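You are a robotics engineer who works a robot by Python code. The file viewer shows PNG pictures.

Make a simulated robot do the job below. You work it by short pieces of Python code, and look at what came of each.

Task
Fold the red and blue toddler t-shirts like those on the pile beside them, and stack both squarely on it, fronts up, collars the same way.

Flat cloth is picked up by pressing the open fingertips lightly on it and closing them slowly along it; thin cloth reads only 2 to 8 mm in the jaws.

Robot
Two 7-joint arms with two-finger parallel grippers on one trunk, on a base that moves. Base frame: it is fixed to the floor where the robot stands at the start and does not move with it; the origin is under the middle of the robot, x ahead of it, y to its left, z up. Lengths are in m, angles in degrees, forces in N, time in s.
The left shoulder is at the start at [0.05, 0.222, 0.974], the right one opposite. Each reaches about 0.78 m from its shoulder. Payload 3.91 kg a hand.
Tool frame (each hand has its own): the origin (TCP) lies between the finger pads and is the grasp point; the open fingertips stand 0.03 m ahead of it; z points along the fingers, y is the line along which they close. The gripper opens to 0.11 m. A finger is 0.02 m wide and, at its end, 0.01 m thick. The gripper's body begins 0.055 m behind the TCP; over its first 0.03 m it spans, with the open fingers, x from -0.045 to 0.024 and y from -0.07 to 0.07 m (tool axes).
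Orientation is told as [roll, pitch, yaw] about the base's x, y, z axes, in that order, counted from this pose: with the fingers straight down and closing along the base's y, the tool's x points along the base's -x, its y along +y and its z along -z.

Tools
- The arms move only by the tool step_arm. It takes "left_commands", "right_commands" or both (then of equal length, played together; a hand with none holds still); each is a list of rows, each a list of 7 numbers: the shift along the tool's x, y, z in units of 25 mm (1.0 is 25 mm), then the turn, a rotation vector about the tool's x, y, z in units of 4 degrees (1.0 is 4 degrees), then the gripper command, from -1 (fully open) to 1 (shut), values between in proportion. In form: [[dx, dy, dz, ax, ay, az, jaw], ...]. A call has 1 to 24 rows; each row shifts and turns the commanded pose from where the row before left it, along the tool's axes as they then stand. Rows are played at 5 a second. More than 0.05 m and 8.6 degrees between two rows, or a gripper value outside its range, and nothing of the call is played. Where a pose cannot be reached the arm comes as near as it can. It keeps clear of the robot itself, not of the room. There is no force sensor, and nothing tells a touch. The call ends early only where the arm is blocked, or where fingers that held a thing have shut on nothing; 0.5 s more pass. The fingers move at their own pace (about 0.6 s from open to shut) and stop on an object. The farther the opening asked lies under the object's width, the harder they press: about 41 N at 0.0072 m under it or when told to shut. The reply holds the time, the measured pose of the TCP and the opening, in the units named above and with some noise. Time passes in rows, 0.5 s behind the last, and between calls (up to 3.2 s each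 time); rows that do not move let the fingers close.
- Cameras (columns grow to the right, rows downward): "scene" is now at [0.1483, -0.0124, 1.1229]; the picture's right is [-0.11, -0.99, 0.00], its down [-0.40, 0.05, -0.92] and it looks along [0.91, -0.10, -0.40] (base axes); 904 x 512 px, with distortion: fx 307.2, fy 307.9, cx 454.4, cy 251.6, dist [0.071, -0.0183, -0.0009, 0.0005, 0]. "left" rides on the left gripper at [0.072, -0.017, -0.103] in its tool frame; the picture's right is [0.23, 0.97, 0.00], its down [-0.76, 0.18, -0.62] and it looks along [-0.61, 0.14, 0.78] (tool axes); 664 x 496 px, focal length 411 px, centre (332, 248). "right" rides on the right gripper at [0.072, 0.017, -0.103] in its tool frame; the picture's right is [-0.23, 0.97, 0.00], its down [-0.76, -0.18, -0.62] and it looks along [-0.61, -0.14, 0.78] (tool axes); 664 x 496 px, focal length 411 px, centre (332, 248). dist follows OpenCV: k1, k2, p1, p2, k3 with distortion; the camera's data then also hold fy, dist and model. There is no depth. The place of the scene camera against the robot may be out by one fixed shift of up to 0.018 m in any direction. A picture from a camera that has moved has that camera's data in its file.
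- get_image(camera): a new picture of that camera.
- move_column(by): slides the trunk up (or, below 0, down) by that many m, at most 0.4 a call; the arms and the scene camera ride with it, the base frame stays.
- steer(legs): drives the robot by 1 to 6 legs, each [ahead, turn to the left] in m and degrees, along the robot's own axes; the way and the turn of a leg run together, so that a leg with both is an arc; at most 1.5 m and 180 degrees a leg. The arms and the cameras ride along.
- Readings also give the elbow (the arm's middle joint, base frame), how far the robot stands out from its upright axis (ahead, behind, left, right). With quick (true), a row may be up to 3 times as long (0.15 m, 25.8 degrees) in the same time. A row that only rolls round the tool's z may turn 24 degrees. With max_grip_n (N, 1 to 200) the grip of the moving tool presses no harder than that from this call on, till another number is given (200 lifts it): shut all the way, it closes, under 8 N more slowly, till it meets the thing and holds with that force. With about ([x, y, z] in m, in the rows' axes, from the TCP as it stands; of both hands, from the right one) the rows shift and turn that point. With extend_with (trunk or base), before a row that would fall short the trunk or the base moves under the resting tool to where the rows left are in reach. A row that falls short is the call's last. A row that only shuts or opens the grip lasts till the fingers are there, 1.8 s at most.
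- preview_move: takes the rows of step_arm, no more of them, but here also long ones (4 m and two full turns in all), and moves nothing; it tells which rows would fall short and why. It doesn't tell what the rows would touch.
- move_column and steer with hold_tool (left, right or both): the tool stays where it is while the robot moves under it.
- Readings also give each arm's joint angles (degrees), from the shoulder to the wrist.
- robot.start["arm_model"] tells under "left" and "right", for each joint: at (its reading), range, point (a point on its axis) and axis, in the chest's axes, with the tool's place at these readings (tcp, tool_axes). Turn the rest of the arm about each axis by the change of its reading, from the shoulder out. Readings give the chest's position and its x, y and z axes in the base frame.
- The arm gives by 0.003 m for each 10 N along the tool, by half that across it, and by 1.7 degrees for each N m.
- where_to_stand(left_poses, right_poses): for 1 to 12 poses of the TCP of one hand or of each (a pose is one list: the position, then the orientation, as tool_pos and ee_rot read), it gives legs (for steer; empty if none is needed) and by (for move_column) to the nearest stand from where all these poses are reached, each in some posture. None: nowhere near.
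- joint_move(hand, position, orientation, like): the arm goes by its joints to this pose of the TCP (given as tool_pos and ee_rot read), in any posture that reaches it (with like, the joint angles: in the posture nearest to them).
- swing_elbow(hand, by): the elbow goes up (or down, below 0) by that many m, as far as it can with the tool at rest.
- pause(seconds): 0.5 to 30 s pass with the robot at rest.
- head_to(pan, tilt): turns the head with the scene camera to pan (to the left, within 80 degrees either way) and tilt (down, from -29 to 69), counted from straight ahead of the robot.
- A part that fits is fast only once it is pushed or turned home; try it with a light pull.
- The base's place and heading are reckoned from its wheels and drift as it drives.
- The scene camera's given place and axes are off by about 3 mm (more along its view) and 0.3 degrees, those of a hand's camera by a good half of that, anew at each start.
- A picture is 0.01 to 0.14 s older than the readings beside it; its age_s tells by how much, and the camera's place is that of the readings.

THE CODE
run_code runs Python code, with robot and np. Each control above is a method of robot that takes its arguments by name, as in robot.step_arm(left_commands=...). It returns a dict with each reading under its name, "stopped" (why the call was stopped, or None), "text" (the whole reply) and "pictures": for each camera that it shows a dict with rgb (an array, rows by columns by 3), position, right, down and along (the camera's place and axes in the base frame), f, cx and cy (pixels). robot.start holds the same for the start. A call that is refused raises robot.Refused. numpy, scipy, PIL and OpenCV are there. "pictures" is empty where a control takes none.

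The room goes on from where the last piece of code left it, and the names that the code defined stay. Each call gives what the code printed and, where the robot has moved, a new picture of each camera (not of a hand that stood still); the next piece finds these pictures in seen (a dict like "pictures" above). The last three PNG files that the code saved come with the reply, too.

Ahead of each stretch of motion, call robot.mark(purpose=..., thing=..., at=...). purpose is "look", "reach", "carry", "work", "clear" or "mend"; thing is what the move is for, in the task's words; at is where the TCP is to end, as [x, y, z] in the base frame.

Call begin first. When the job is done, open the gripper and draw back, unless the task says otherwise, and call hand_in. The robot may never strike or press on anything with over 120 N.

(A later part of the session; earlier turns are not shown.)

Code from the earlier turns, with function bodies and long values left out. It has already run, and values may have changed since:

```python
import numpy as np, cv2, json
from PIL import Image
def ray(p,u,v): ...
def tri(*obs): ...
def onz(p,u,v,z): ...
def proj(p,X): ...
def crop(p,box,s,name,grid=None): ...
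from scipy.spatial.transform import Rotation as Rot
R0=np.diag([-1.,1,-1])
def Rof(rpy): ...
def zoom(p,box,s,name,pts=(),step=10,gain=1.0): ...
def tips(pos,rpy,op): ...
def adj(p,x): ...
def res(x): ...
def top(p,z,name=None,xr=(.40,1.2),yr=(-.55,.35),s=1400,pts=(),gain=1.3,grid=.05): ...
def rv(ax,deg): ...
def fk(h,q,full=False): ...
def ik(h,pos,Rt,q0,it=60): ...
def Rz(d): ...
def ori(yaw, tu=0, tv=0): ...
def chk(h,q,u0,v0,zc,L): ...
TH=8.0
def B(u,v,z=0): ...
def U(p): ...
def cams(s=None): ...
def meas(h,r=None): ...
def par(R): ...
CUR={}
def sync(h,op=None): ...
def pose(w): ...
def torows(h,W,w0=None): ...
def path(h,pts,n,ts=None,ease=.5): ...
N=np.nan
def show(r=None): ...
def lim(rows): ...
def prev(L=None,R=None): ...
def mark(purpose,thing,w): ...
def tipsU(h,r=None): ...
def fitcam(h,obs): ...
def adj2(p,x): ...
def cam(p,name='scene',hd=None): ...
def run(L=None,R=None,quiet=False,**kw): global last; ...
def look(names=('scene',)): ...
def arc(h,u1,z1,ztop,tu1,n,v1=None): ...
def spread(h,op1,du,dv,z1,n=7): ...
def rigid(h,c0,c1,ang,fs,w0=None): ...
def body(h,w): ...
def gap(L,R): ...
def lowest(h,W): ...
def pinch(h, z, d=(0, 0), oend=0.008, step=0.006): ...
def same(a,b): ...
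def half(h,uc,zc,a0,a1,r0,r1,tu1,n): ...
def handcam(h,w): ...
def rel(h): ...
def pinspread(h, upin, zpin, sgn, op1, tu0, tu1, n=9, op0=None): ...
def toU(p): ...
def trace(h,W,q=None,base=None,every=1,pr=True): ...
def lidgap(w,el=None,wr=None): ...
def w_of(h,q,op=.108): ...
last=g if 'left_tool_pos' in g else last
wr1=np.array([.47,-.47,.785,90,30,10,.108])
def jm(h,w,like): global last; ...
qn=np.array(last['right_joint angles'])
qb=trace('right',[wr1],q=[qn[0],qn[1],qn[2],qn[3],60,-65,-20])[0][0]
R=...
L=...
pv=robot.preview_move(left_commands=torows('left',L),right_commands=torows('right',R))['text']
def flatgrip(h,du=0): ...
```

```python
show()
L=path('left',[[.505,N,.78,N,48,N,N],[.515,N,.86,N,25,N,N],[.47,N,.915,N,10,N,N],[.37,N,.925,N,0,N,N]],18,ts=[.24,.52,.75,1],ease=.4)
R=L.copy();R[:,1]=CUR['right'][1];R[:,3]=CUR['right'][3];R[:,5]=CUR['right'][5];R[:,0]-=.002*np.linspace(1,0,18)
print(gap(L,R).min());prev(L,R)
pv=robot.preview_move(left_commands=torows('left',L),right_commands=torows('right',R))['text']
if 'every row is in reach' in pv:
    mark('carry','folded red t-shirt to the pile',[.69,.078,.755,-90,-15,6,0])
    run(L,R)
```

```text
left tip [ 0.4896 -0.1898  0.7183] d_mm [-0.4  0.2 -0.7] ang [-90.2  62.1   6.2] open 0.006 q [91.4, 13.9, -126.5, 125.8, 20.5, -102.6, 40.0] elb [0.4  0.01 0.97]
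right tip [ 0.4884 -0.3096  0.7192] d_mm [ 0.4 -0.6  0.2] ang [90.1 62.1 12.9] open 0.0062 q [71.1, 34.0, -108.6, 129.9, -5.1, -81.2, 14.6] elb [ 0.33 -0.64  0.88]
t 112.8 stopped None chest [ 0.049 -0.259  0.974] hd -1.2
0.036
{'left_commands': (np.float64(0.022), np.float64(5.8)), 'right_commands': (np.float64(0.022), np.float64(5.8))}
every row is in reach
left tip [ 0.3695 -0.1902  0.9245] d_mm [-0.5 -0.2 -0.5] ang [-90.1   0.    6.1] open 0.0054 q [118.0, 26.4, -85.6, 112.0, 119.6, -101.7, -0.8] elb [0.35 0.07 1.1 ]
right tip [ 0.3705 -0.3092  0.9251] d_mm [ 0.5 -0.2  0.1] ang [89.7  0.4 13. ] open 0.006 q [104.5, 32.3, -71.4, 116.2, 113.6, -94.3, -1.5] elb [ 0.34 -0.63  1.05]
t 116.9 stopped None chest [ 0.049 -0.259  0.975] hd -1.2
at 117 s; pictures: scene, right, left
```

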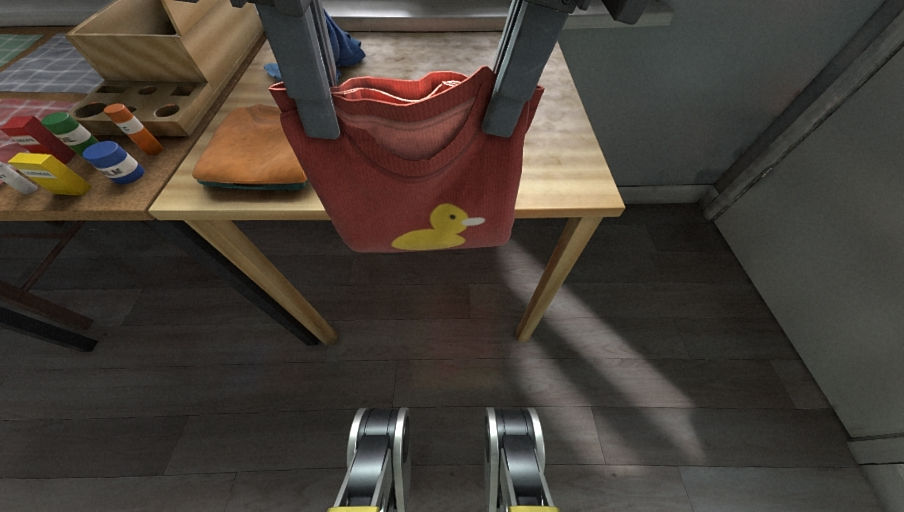

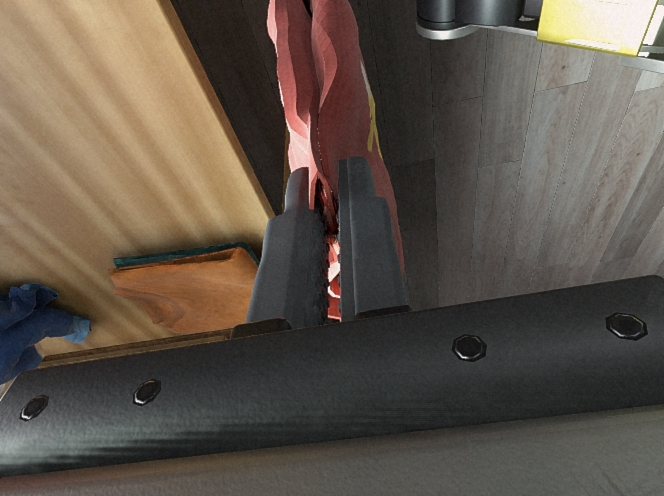

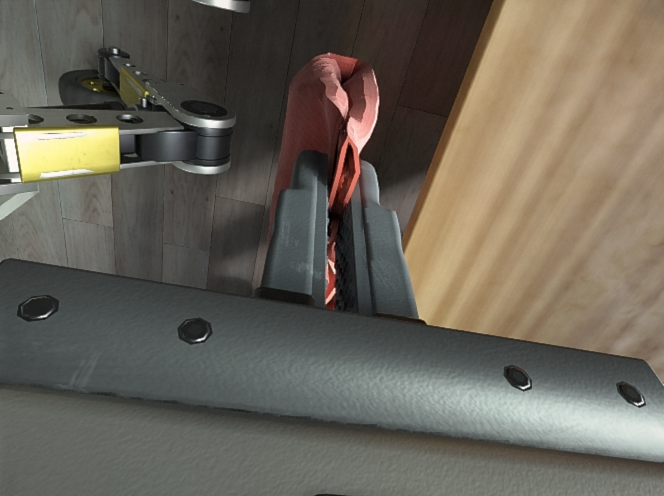

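```python
C=look(('scene','left'));s=C['scene']
def onu(p,u,v,uu):
    o,d=ray(p,u,v);return (o+d*(uu-o[0])/d[0]).round(4)
for n,u,v in[('botL',352,251),('botM',430,250),('botR',507,244),('shL',269,89),('shR',544,87),('collarR',486,67),('midL',310,180),('midR',521,170)]:
    print(n,onu(s,u,v,.365),onu(s,u,v,.358))
print(tri((s,354,251),(C['left'],325,55)))
zoom(s,(250,40,570,280),4.5,'a.png',gain=1.4,step=20)
```

```text
botL [ 0.365  -0.1698  0.78  ] [ 0.358  -0.1738  0.7902]
botM [ 0.365  -0.2541  0.7792] [ 0.358  -0.255   0.7894]
botR [ 0.365  -0.3373  0.7878] [ 0.358  -0.3351  0.7978]
shL [ 0.365  -0.1697  0.9533] [ 0.358  -0.1737  0.9572]
shR [ 0.365  -0.3363  0.9534] [ 0.358  -0.3341  0.9572]
collarR [ 0.365  -0.2997  0.9656] [ 0.358  -0.2989  0.969 ]
midL [ 0.365  -0.1651  0.8816] [ 0.358  -0.1693  0.888 ]
midR [ 0.365  -0.3341  0.8891] [ 0.358  -0.332   0.8953]
(array([ 0.3655, -0.1702,  0.7779]), [0.0013, 0.0013])
at 119 s; pictures: a.png
```

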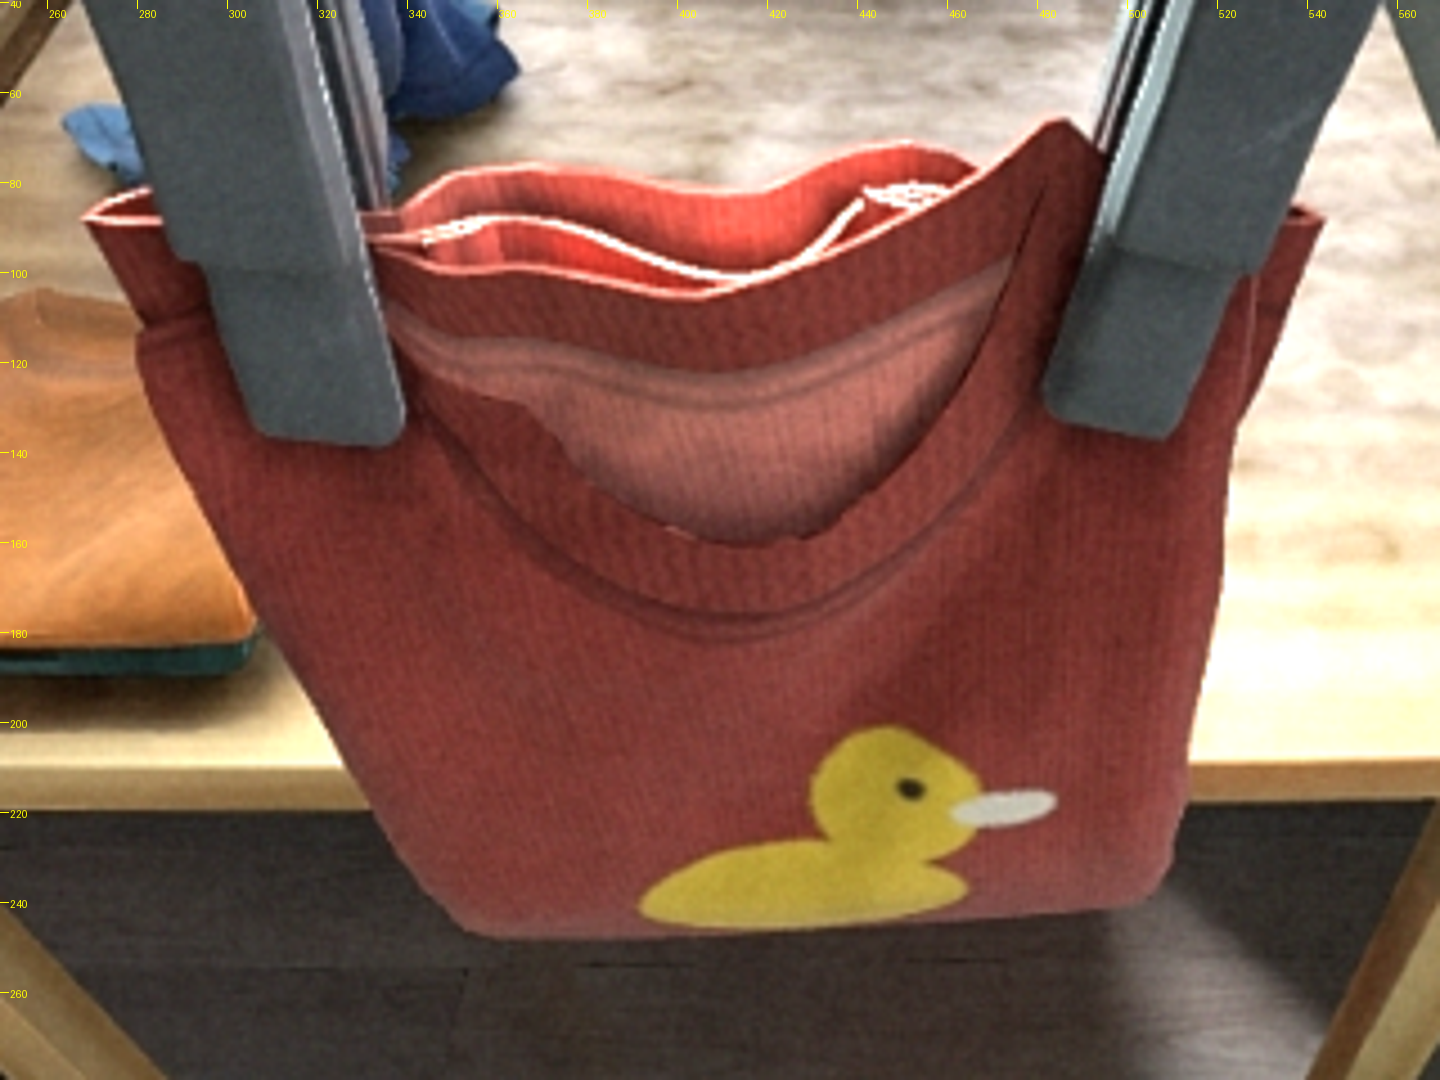

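```python
mark('carry','folded red t-shirt to the pile',[.674,.08,.755,-90,-15,6,0])
last=robot.steer(legs=[[0,37.2],[.24,-22]])
print([l for l in last['text'].split('\n') if not l.startswith(('left_','right_'))])
sync('left');sync('right');show()
C=look(('scene','left','right'));top(C['scene'],.7017,'a.png',xr=(.42,1.15),yr=(-.6,.25),s=1500,grid=.05);
```

```text
['time_s: 122.3', 'trunk travel left (down, up): [-0.217, 0.266]', 'robot x, y, heading: [0.2816, -0.1231, 21.1]', 'stands out: [0.38, 0.29, 0.39, 0.43]', 'chest position: [0.2843, -0.1237, 0.9746]', 'chest axes: [[0.9337, 0.3581, -0.0001], [-0.3581, 0.9337, 0.0001], [0.0002, -0.0001, 1.0]]', 'head pan, tilt: [0.0, 56.1]']
left tip [ 0.558  -0.0171  0.9239] d_mm [0. 0. 0.] ang [-75.8  -1.5   5.9] open 0.0052 q [117.9, 26.5, -85.6, 112.2, 119.5, -101.7, -0.7] elb [0.47 0.23 1.1 ]
right tip [ 0.5878 -0.1319  0.9253] d_mm [0. 0. 0.] ang [104.8  -3.3  12.6] open 0.006 q [104.4, 32.2, -71.3, 116.0, 113.9, -94.5, -1.9] elb [ 0.64 -0.45  1.05]
t 122.3 stopped None chest [ 0.264 -0.162  0.975] hd 13.1
at 124 s; pictures: scene, right, left, a.png
```

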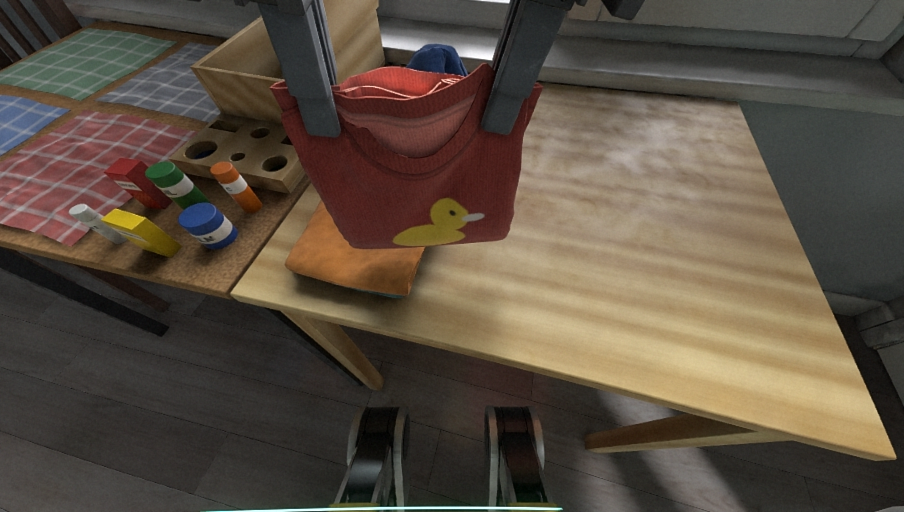

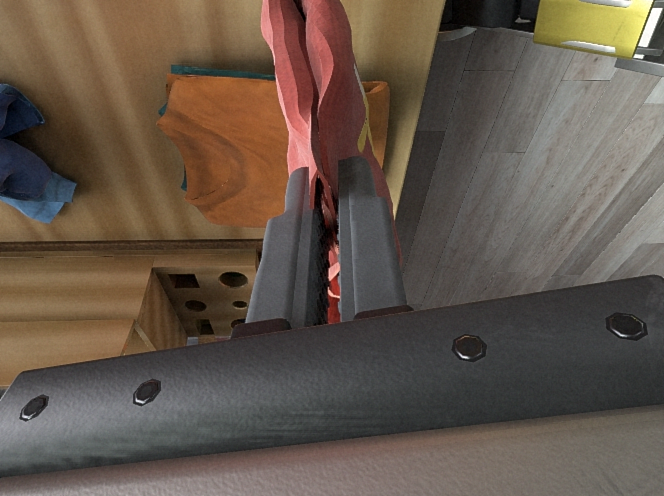

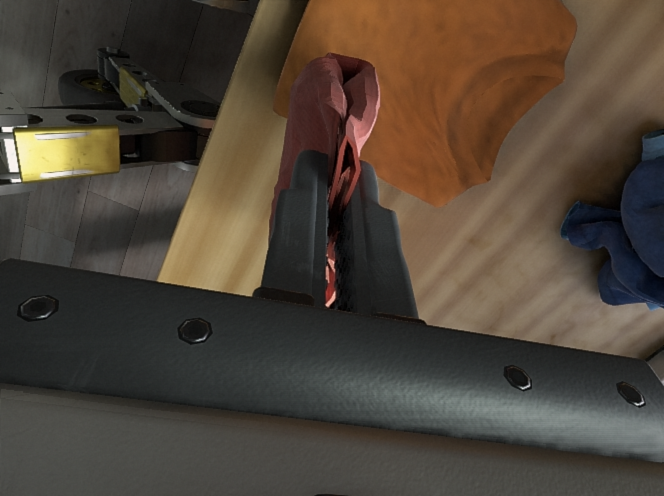

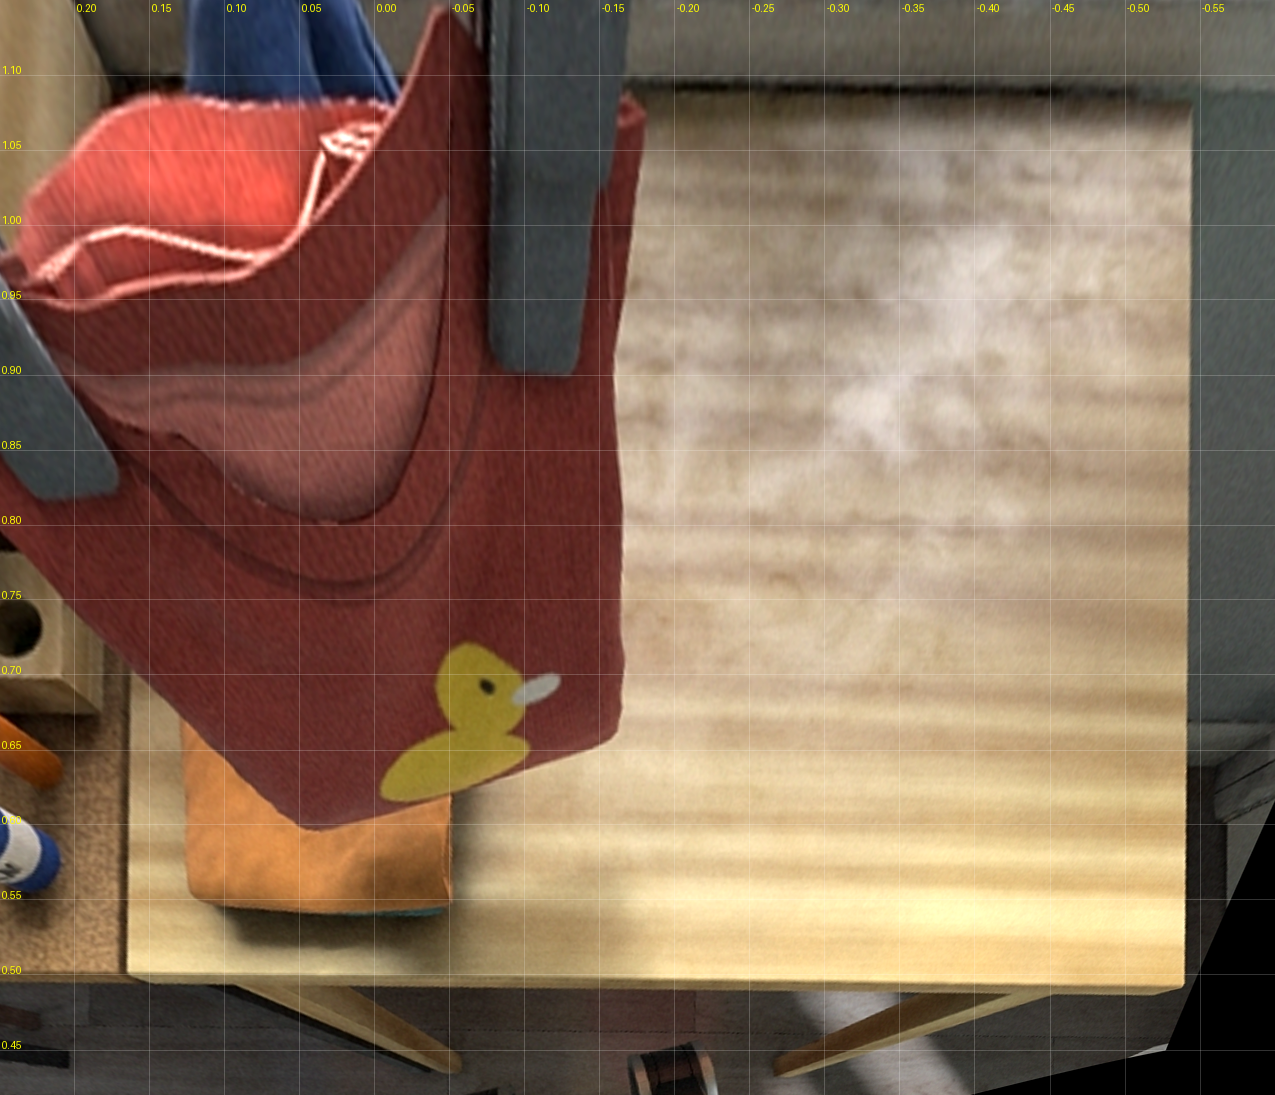

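```python
print('collar R',tri((C['right'],158,121),(C['left'],490,181)))
print('collar L',tri((C['right'],182,187),(C['left'],563,67)))
print('shoulder R',tri((C['right'],165,75),(C['left'],440,207)))
print('near R',tri((C['right'],388,82),(C['left'],274,111),(C['scene'],411,291)))
kw=dict(xr=(.48,.78),yr=(-.12,.16),s=3000,grid=.02)
a=[top(C[n],.73,None,**kw) for n in('scene','left','right')]
im=Image.new('RGB',(sum(x.width for x in a),a[0].height))
for i,x in enumerate(a):im.paste(x,(i*x.width,0))
im.resize((1890,675)).save('a.png')
```

```text
collar R (array([ 0.7217, -0.0279,  0.7308]), [0.0025, 0.0025])
collar L (array([0.7316, 0.0738, 0.6998]), [0.0009, 0.0009])
shoulder R (array([ 0.7019, -0.0686,  0.7289]), [0.0009, 0.0009])
near R (array([ 0.5346, -0.0608,  0.7307]), [0.0046, 0.004, 0.0049])
at 124 s; pictures: a.png
```

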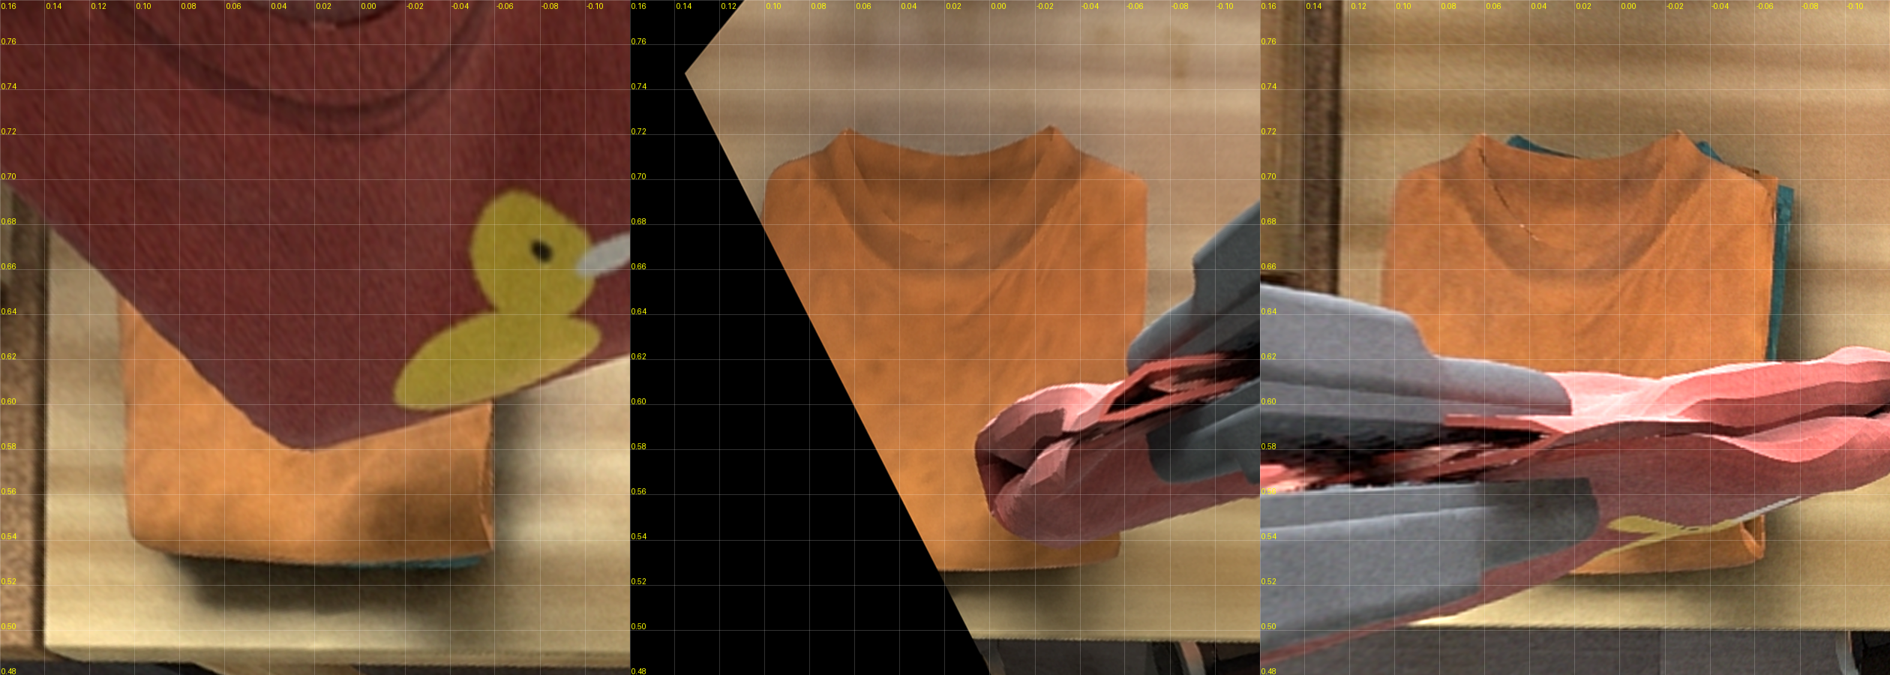

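```python
def laypath(h,v,yaw,tv,u0,ztop,u1,tu1,n1=9,n2=14,length=.144):
    A=path(h,[[u0,v,ztop+length+.008,yaw,0,tv,0]],n1,ease=1)
    W=[];t=np.arange(1,n2+1)/n2;t=.4*t+.6*(3*t*t-2*t**3)
    zc=ztop+.008;r0=length-.008;r1=u1-u0
    for s in t:
        a=s*np.pi/2;r=r0+(r1-r0)*s-.010*np.sin(2*a)
        W.append([u0+r*np.sin(a),v,zc+r*np.cos(a)+.004*s+.008*max(0,1-s*8),yaw,tu1*min(1,s*1.3),tv,0])
    return A,np.array(W)
LA,LB=laypath('left',.080,-90,6,.541,.738,.670,-25);RA,RB=laypath('right',-.039,90,13,.541,.738,.670,-25)
L=np.vstack([LA,LB]);R=np.vstack([RA,RB]);print(LB[:,[0,2,4]].round(3));print(np.linalg.norm(L[:,:3]-R[:,:3],axis=1).round(3),gap(L,R).min())
o=trace('left',L,every=4);print([lidgap(w,x[3],x[4]) for w,x in zip(L,o)]);trace('right',R,every=6);prev(L,R)
```

```text
[[  0.549   0.886  -1.213]
 [  0.56    0.88   -2.937]
 [  0.573   0.873  -5.088]
 [  0.587   0.866  -7.58 ]
 [  0.601   0.857 -10.328]
 [  0.615   0.847 -13.246]
 [  0.628   0.835 -16.25 ]
 [  0.639   0.821 -19.254]
 [  0.649   0.808 -22.172]
 [  0.657   0.793 -24.92 ]
 [  0.663   0.78  -25.   ]
 [  0.667   0.768 -25.   ]
 [  0.669   0.757 -25.   ]
 [  0.67    0.75  -25.   ]]
[0.119 0.118 0.118 0.118 0.118 0.118 0.119 0.119 0.119 0.119 0.119 0.119
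 0.119 0.119 0.119 0.119 0.119 0.119 0.119 0.119 0.119 0.119 0.119] 0.034
l [ 5.5700e-01 -1.4000e-02  9.2300e-01 -7.6309e+01 -1.4400e+00  5.9180e+00] [125.  27. -94. 113. 123. -96.  -5.] e 0.000 0.0 elb [0.45 0.23 1.13]
l [ 5.4800e-01  4.0000e-02  9.0400e-01 -8.4088e+01 -6.2200e-01  5.9650e+00] [ 127.   38. -100.  120.  121.  -94.  -18.] e 0.000 0.0 elb [0.42 0.27 1.12]
l [ 5.41e-01  8.00e-02  8.90e-01 -9.00e+01  0.00e+00  6.00e+00] [ 127.   46. -102.  124.  117.  -94.  -28.] e 0.000 0.0 elb [0.39 0.3  1.1 ]
l [ 5.87e-01  8.00e-02  8.66e-01 -9.00e+01 -7.58e+00  6.00e+00] [ 121.   38. -106.  110.  116.  -95.  -36.] e 0.000 0.0 elb [0.43 0.28 1.1 ]
l [ 6.3900e-01  8.0000e-02  8.2100e-01 -9.0000e+01 -1.9254e+01  6.0000e+00] [ 111.   26. -111.   87.  118.  -99.  -48.] e 0.000 0.0 elb [0.49 0.24 1.07]
l [ 6.67e-01  8.00e-02  7.68e-01 -9.00e+01 -2.50e+01  6.00e+00] [ 102.   19. -112.   72.  116. -101.  -55.] e 0.000 0.0 elb [0.52 0.21 1.03]
l [ 6.7e-01  8.0e-02  7.5e-01 -9.0e+01 -2.5e+01  6.0e+00] [  99.   19. -111.   71.  114. -100.  -56.] e 0.000 0.0 elb [0.52 0.21 1.01]
[0.211, 0.207, 0.202, 0.197, 0.192, 0.188, 0.186, 0.185, 0.185, 0.176, 0.162, 0.146, 0.128, 0.111, 0.096, 0.084, 0.064, 0.047, 0.036, 0.034, 0.033, 0.033, 0.034]
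r [  0.586  -0.129   0.924 104.256  -3.173  12.599] [110.  33. -78. 116. 117. -89.  -3.] e 0.000 0.0 elb [ 0.63 -0.45  1.07]
r [ 5.4700e-01 -5.1000e-02  8.9400e-01  9.1863e+01 -4.1500e-01  1.2948e+01] [114.  17. -85. 114. 111. -79.  20.] e 0.000 0.0 elb [ 0.64 -0.37  1.09]
r [ 5.87e-01 -3.90e-02  8.66e-01  9.00e+01 -7.58e+00  1.30e+01] [105.  18. -86. 105. 111. -80.  12.] e 0.000 0.0 elb [ 0.65 -0.37  1.05]
r [ 6.570e-01 -3.900e-02  7.930e-01  9.000e+01 -2.492e+01  1.300e+01] [ 89.  16. -85.  80. 115. -86. -10.] e 0.000 0.0 elb [ 0.66 -0.36  0.97]
r [ 6.7e-01 -3.9e-02  7.5e-01  9.0e+01 -2.5e+01  1.3e+01] [ 84.  15. -86.  76. 111. -85. -15.] e 0.000 0.0 elb [ 0.66 -0.36  0.94]
{'left_commands': (np.float64(0.019), np.float64(3.0)), 'right_commands': (np.float64(0.019), np.float64(3.0))}
every row is in reach
at 124 s; pictures: scene
```

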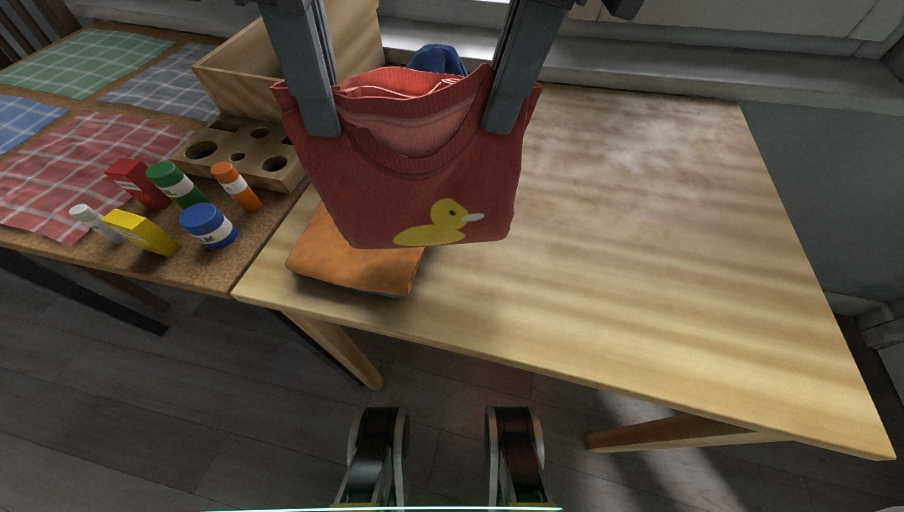

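```python
run(LA,RA)
C=look(('scene','left','right'));zoom(C['scene'],(130,20,470,330),4,'a.png',gain=1.4,step=20);
```

```text
left tip [0.541  0.0801 0.8903] d_mm [0.  0.1 0.3] ang [-90.2   0.1   6. ] open 0.0052 q [112.1, 47.3, -85.1, 124.6, 112.1, -103.9, -23.8] elb [0.41 0.31 1.06]
right tip [ 0.5417 -0.039   0.8895] d_mm [ 0.7 -0.  -0.5] ang [90.2 -0.  12.9] open 0.006 q [105.8, 13.3, -78.3, 113.3, 104.8, -85.9, 25.5] elb [ 0.65 -0.35  1.06]
t 126.3 stopped None chest [ 0.265 -0.162  0.975] hd 13.1
at 129 s; pictures: scene, right, left, a.png
```

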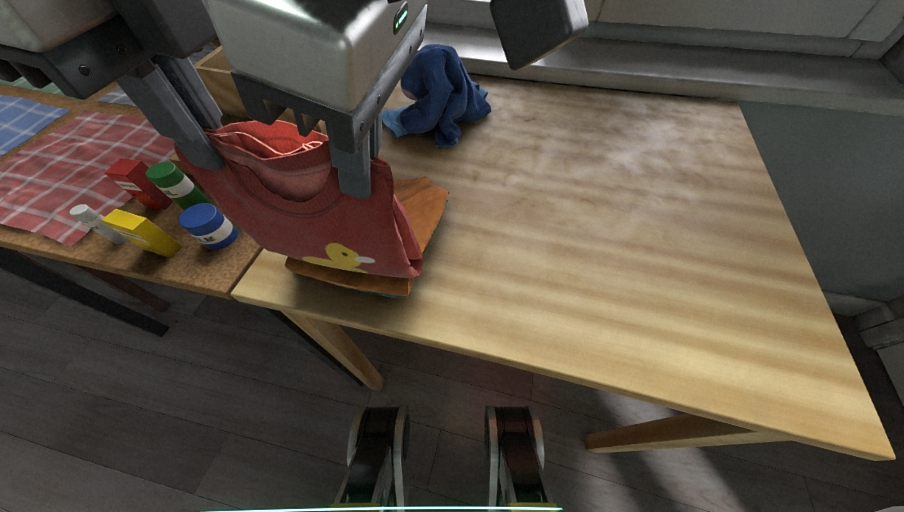

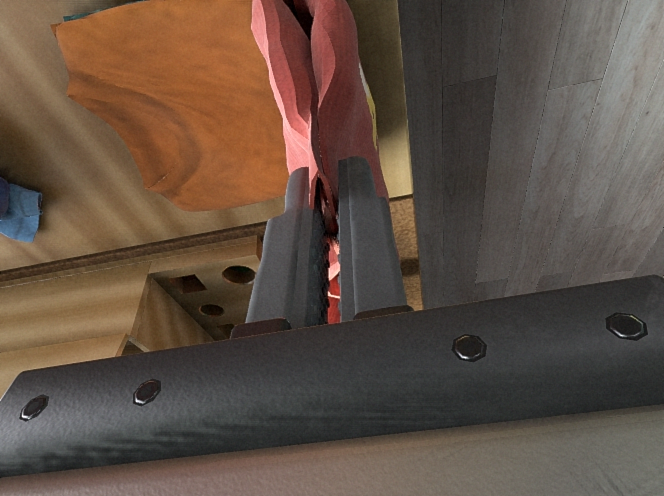

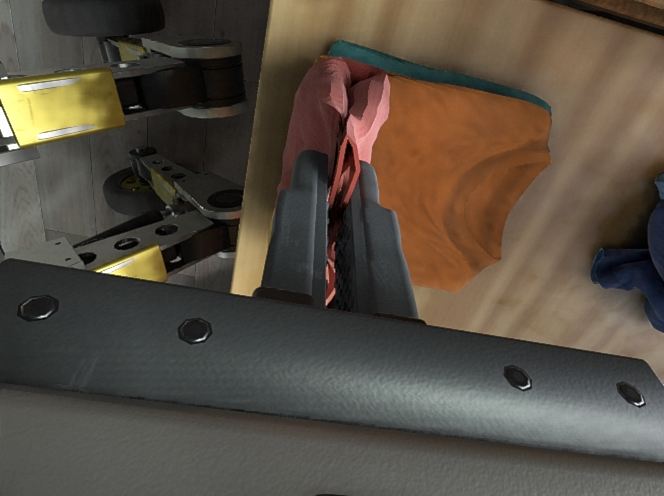

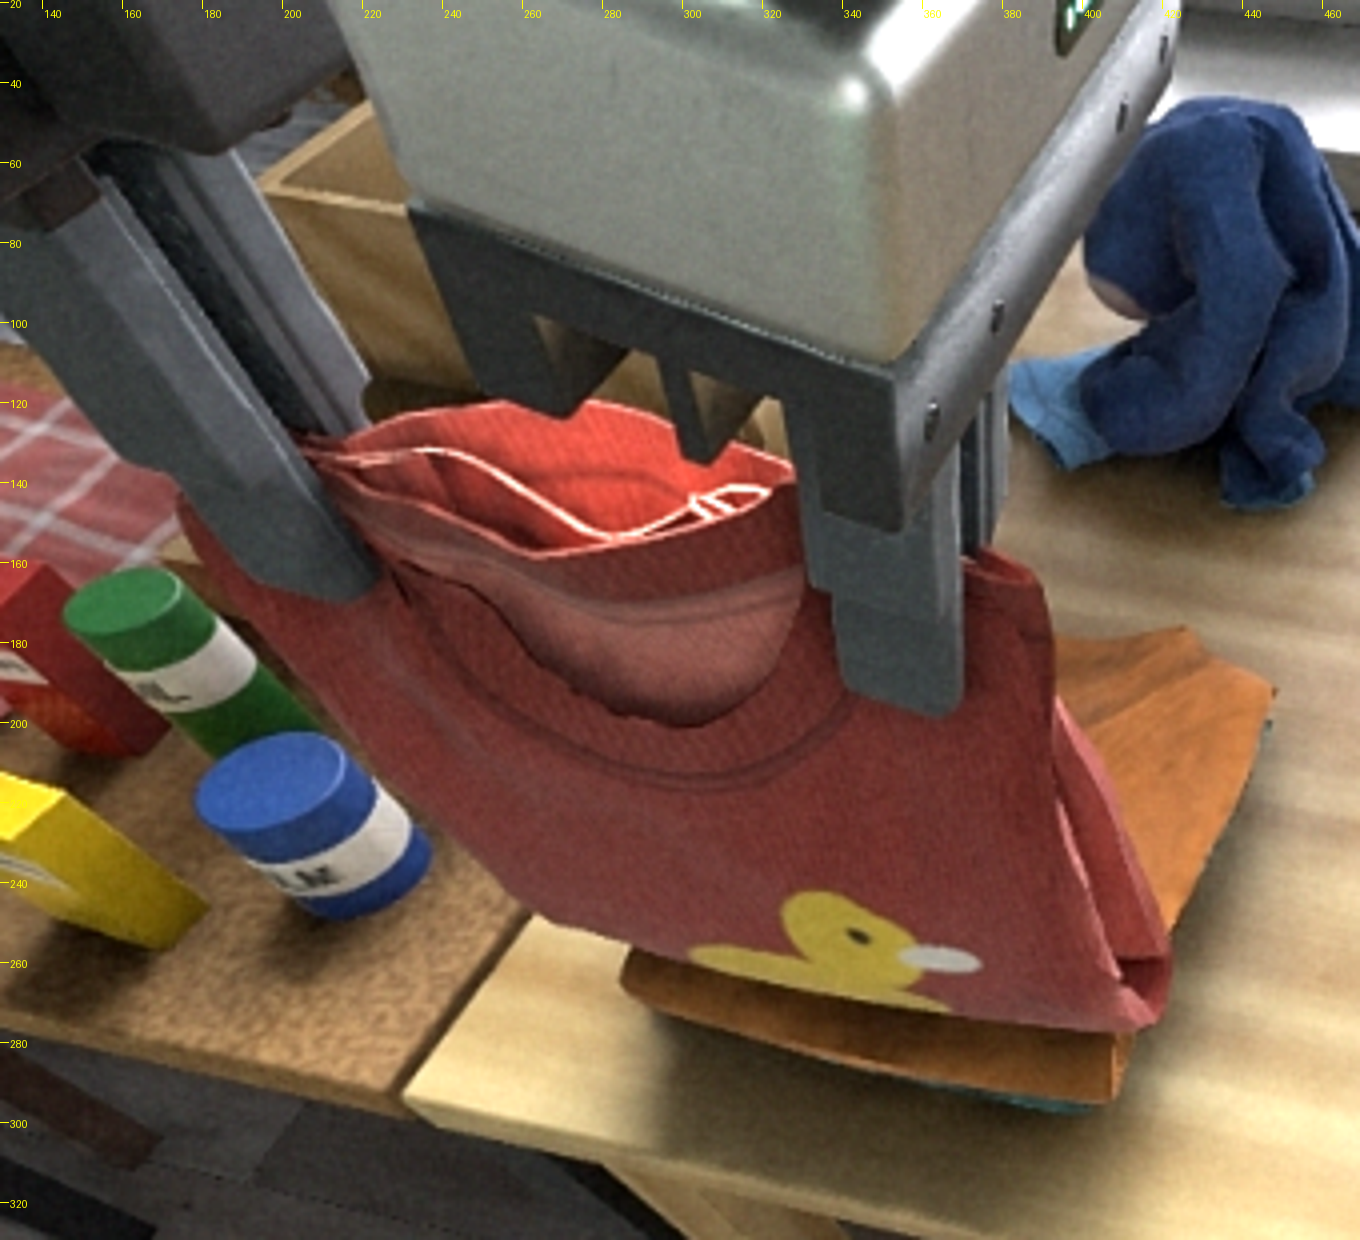

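```python
run(LB,RB)
C=look(('scene','left','right'));zoom(C['scene'],(230,100,490,330),5,'a.png',gain=1.4,step=20);
top(C['scene'],.75,'b.png',xr=(.48,.78),yr=(-.12,.16),s=3000,grid=.02);
```

```text
left tip [0.6707 0.0806 0.7514] d_mm [0.7 0.6 1.4] ang [-90.1 -24.6   5.9] open 0.0052 q [95.8, 20.1, -104.8, 71.3, 109.2, -103.1, -54.4] elb [0.52 0.21 1.  ]
right tip [ 0.671  -0.0392  0.75  ] d_mm [ 1.  -0.2 -0. ] ang [ 90.2 -24.9  13.1] open 0.006 q [82.4, 15.1, -84.2, 75.8, 109.3, -86.1, -14.5] elb [ 0.66 -0.36  0.94]
t 136.0 stopped None chest [ 0.265 -0.162  0.974] hd 13.1
at 136 s; pictures: scene, right, left, a.png, b.png
```

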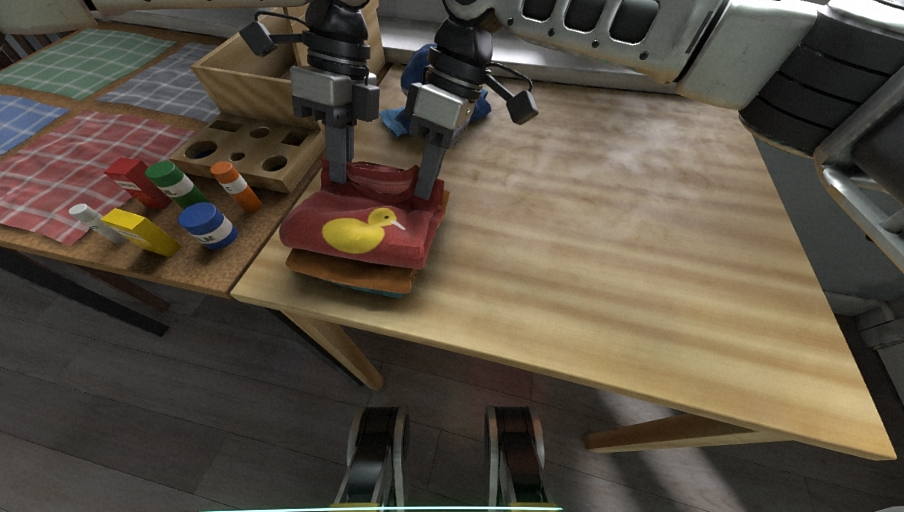

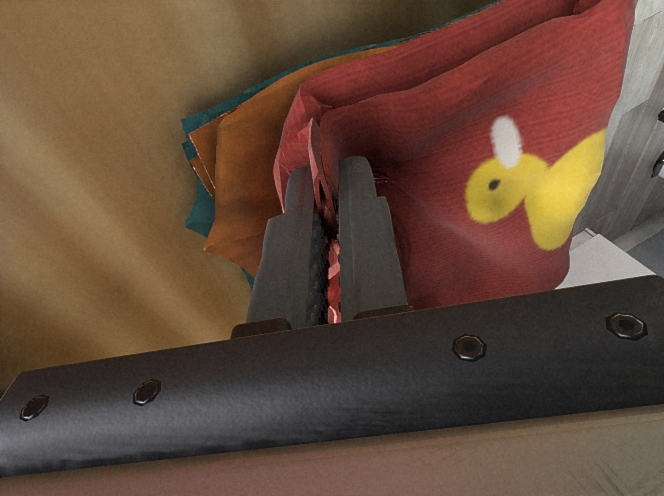

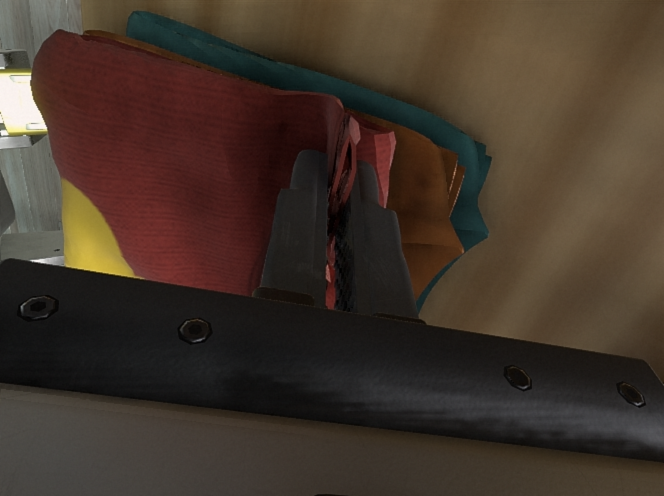

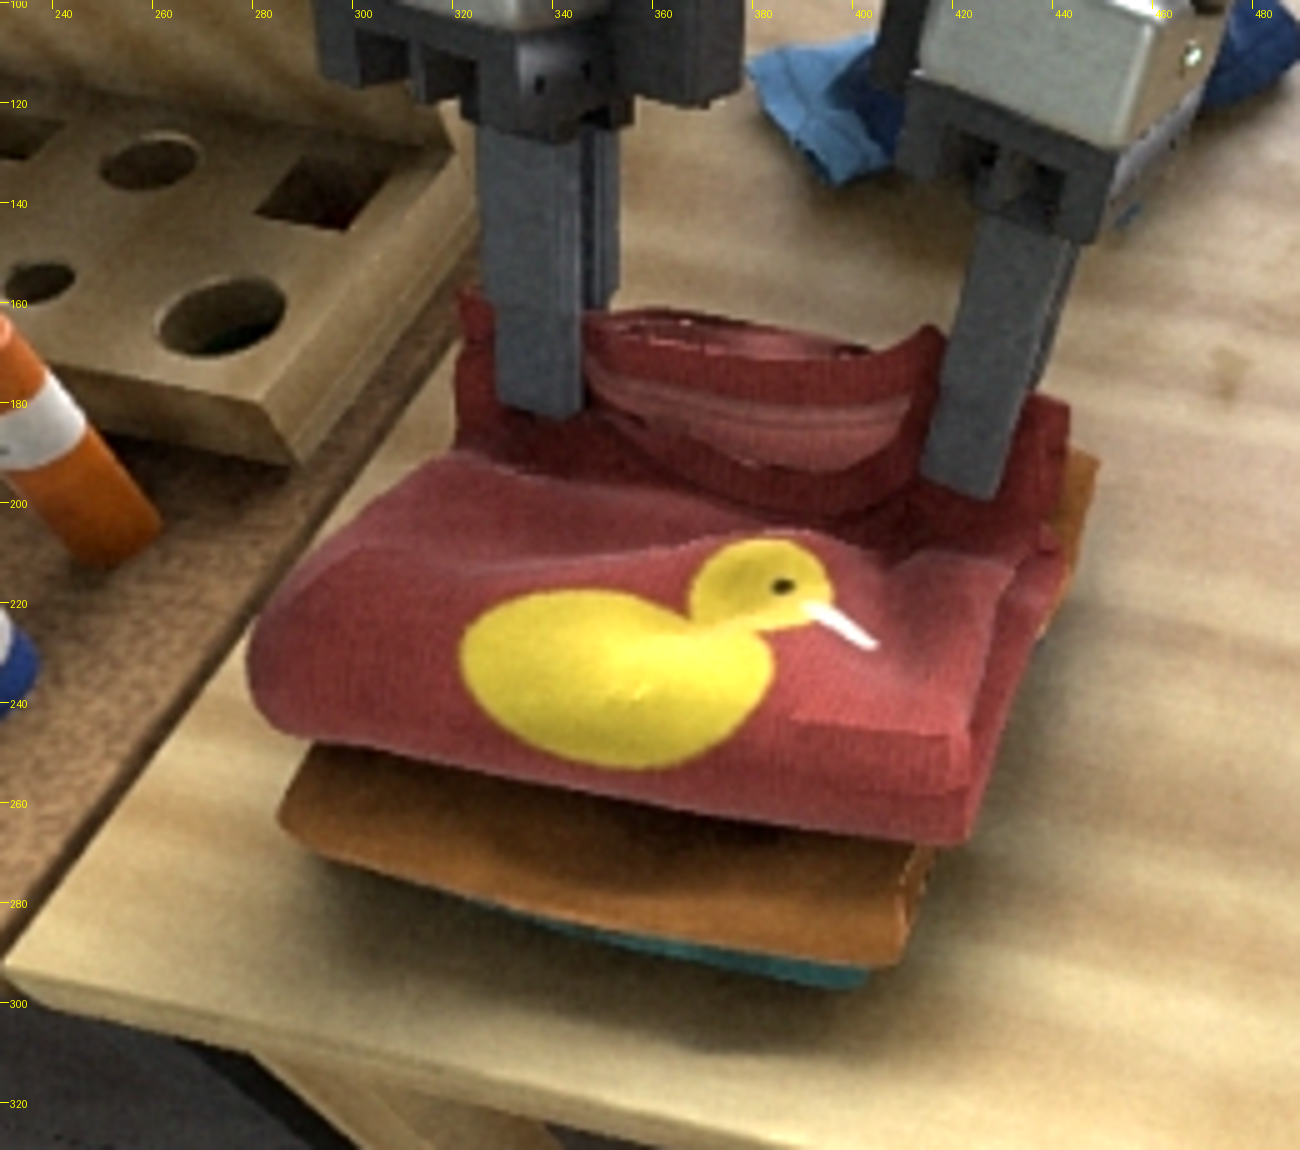

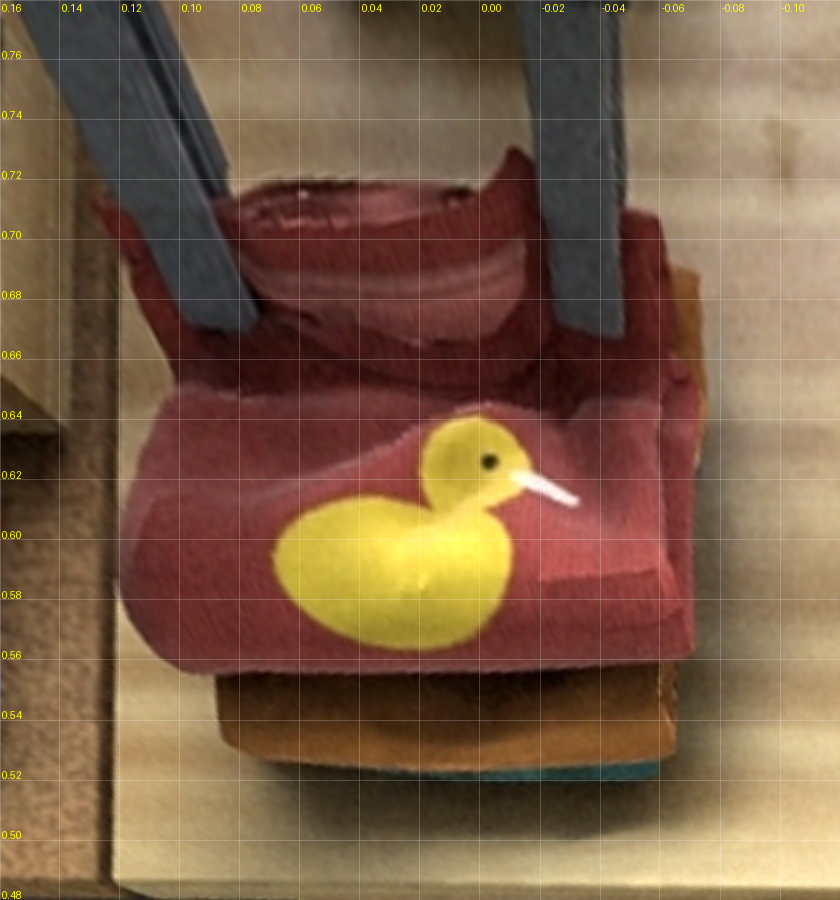

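```python
show()
C=look(('scene','left','right'));s=C['scene']
print('orange nearL',tri((s,285.5,263),(C['left'],82,33)))
print('red nearL low',tri((s,287,246),(C['left'],60,30)))
print('red nearL top',tri((s,279,229),(C['left'],32,68)))
print('duck eye',tri((s,386,216.5),(C['right'],494,185)))
print('duck beak',tri((s,404.5,228.5),(C['right'],501,118)))
print('orange shoulderR',tri((s,449,192),(C['right'],224,116)))
print('orange collarR',tri((C['left'],420,305),(C['right'],203,249)),onz(C['right'],203,249,.733),onz(C['left'],464,253,.733))
print('green collar',onz(C['right'],186,226,.716),onz(C['left'],488,236,.716))
zoom(C['left'],(0,0,520,320),3,'a.png',gain=1.9,step=20);zoom(C['right'],(160,0,664,320),3,'b.png',gain=1.4,step=20);
```

```text
left tip [0.6707 0.0806 0.7514] d_mm [0.7 0.6 1.4] ang [-90.1 -24.6   5.9] open 0.0052 q [95.8, 20.1, -104.8, 71.3, 109.2, -103.1, -54.4] elb [0.52 0.21 1.  ]
right tip [ 0.671  -0.0392  0.75  ] d_mm [ 1.  -0.2 -0. ] ang [ 90.2 -24.9  13.1] open 0.006 q [82.4, 15.1, -84.2, 75.8, 109.3, -86.1, -14.5] elb [ 0.66 -0.36  0.94]
t 136.0 stopped None chest [ 0.265 -0.162  0.974] hd 13.1
orange nearL (array([0.5397, 0.0958, 0.7366]), [0.0006, 0.0006])
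red nearL low (array([0.5525, 0.0967, 0.7542]), [0.0039, 0.0039])
red nearL top (array([0.5609, 0.0919, 0.7776]), [0.0022, 0.0022])
duck eye (array([ 0.6111, -0.0135,  0.7679]), [0.0021, 0.0021])
duck beak (array([ 0.6042, -0.0381,  0.7605]), [0.0017, 0.0017])
orange shoulderR (array([ 0.6933, -0.0737,  0.7417]), [0.0034, 0.0034])
orange collarR (array([0.7231, 0.007 , 0.6954]), [0.0056, 0.0056]) [ 0.7221 -0.0275  0.733 ] [0.7235 0.0645 0.733 ]
green collar [ 0.7249 -0.0276  0.716 ] [0.7304 0.0674 0.716 ]
at 136 s; pictures: a.png, b.png
```

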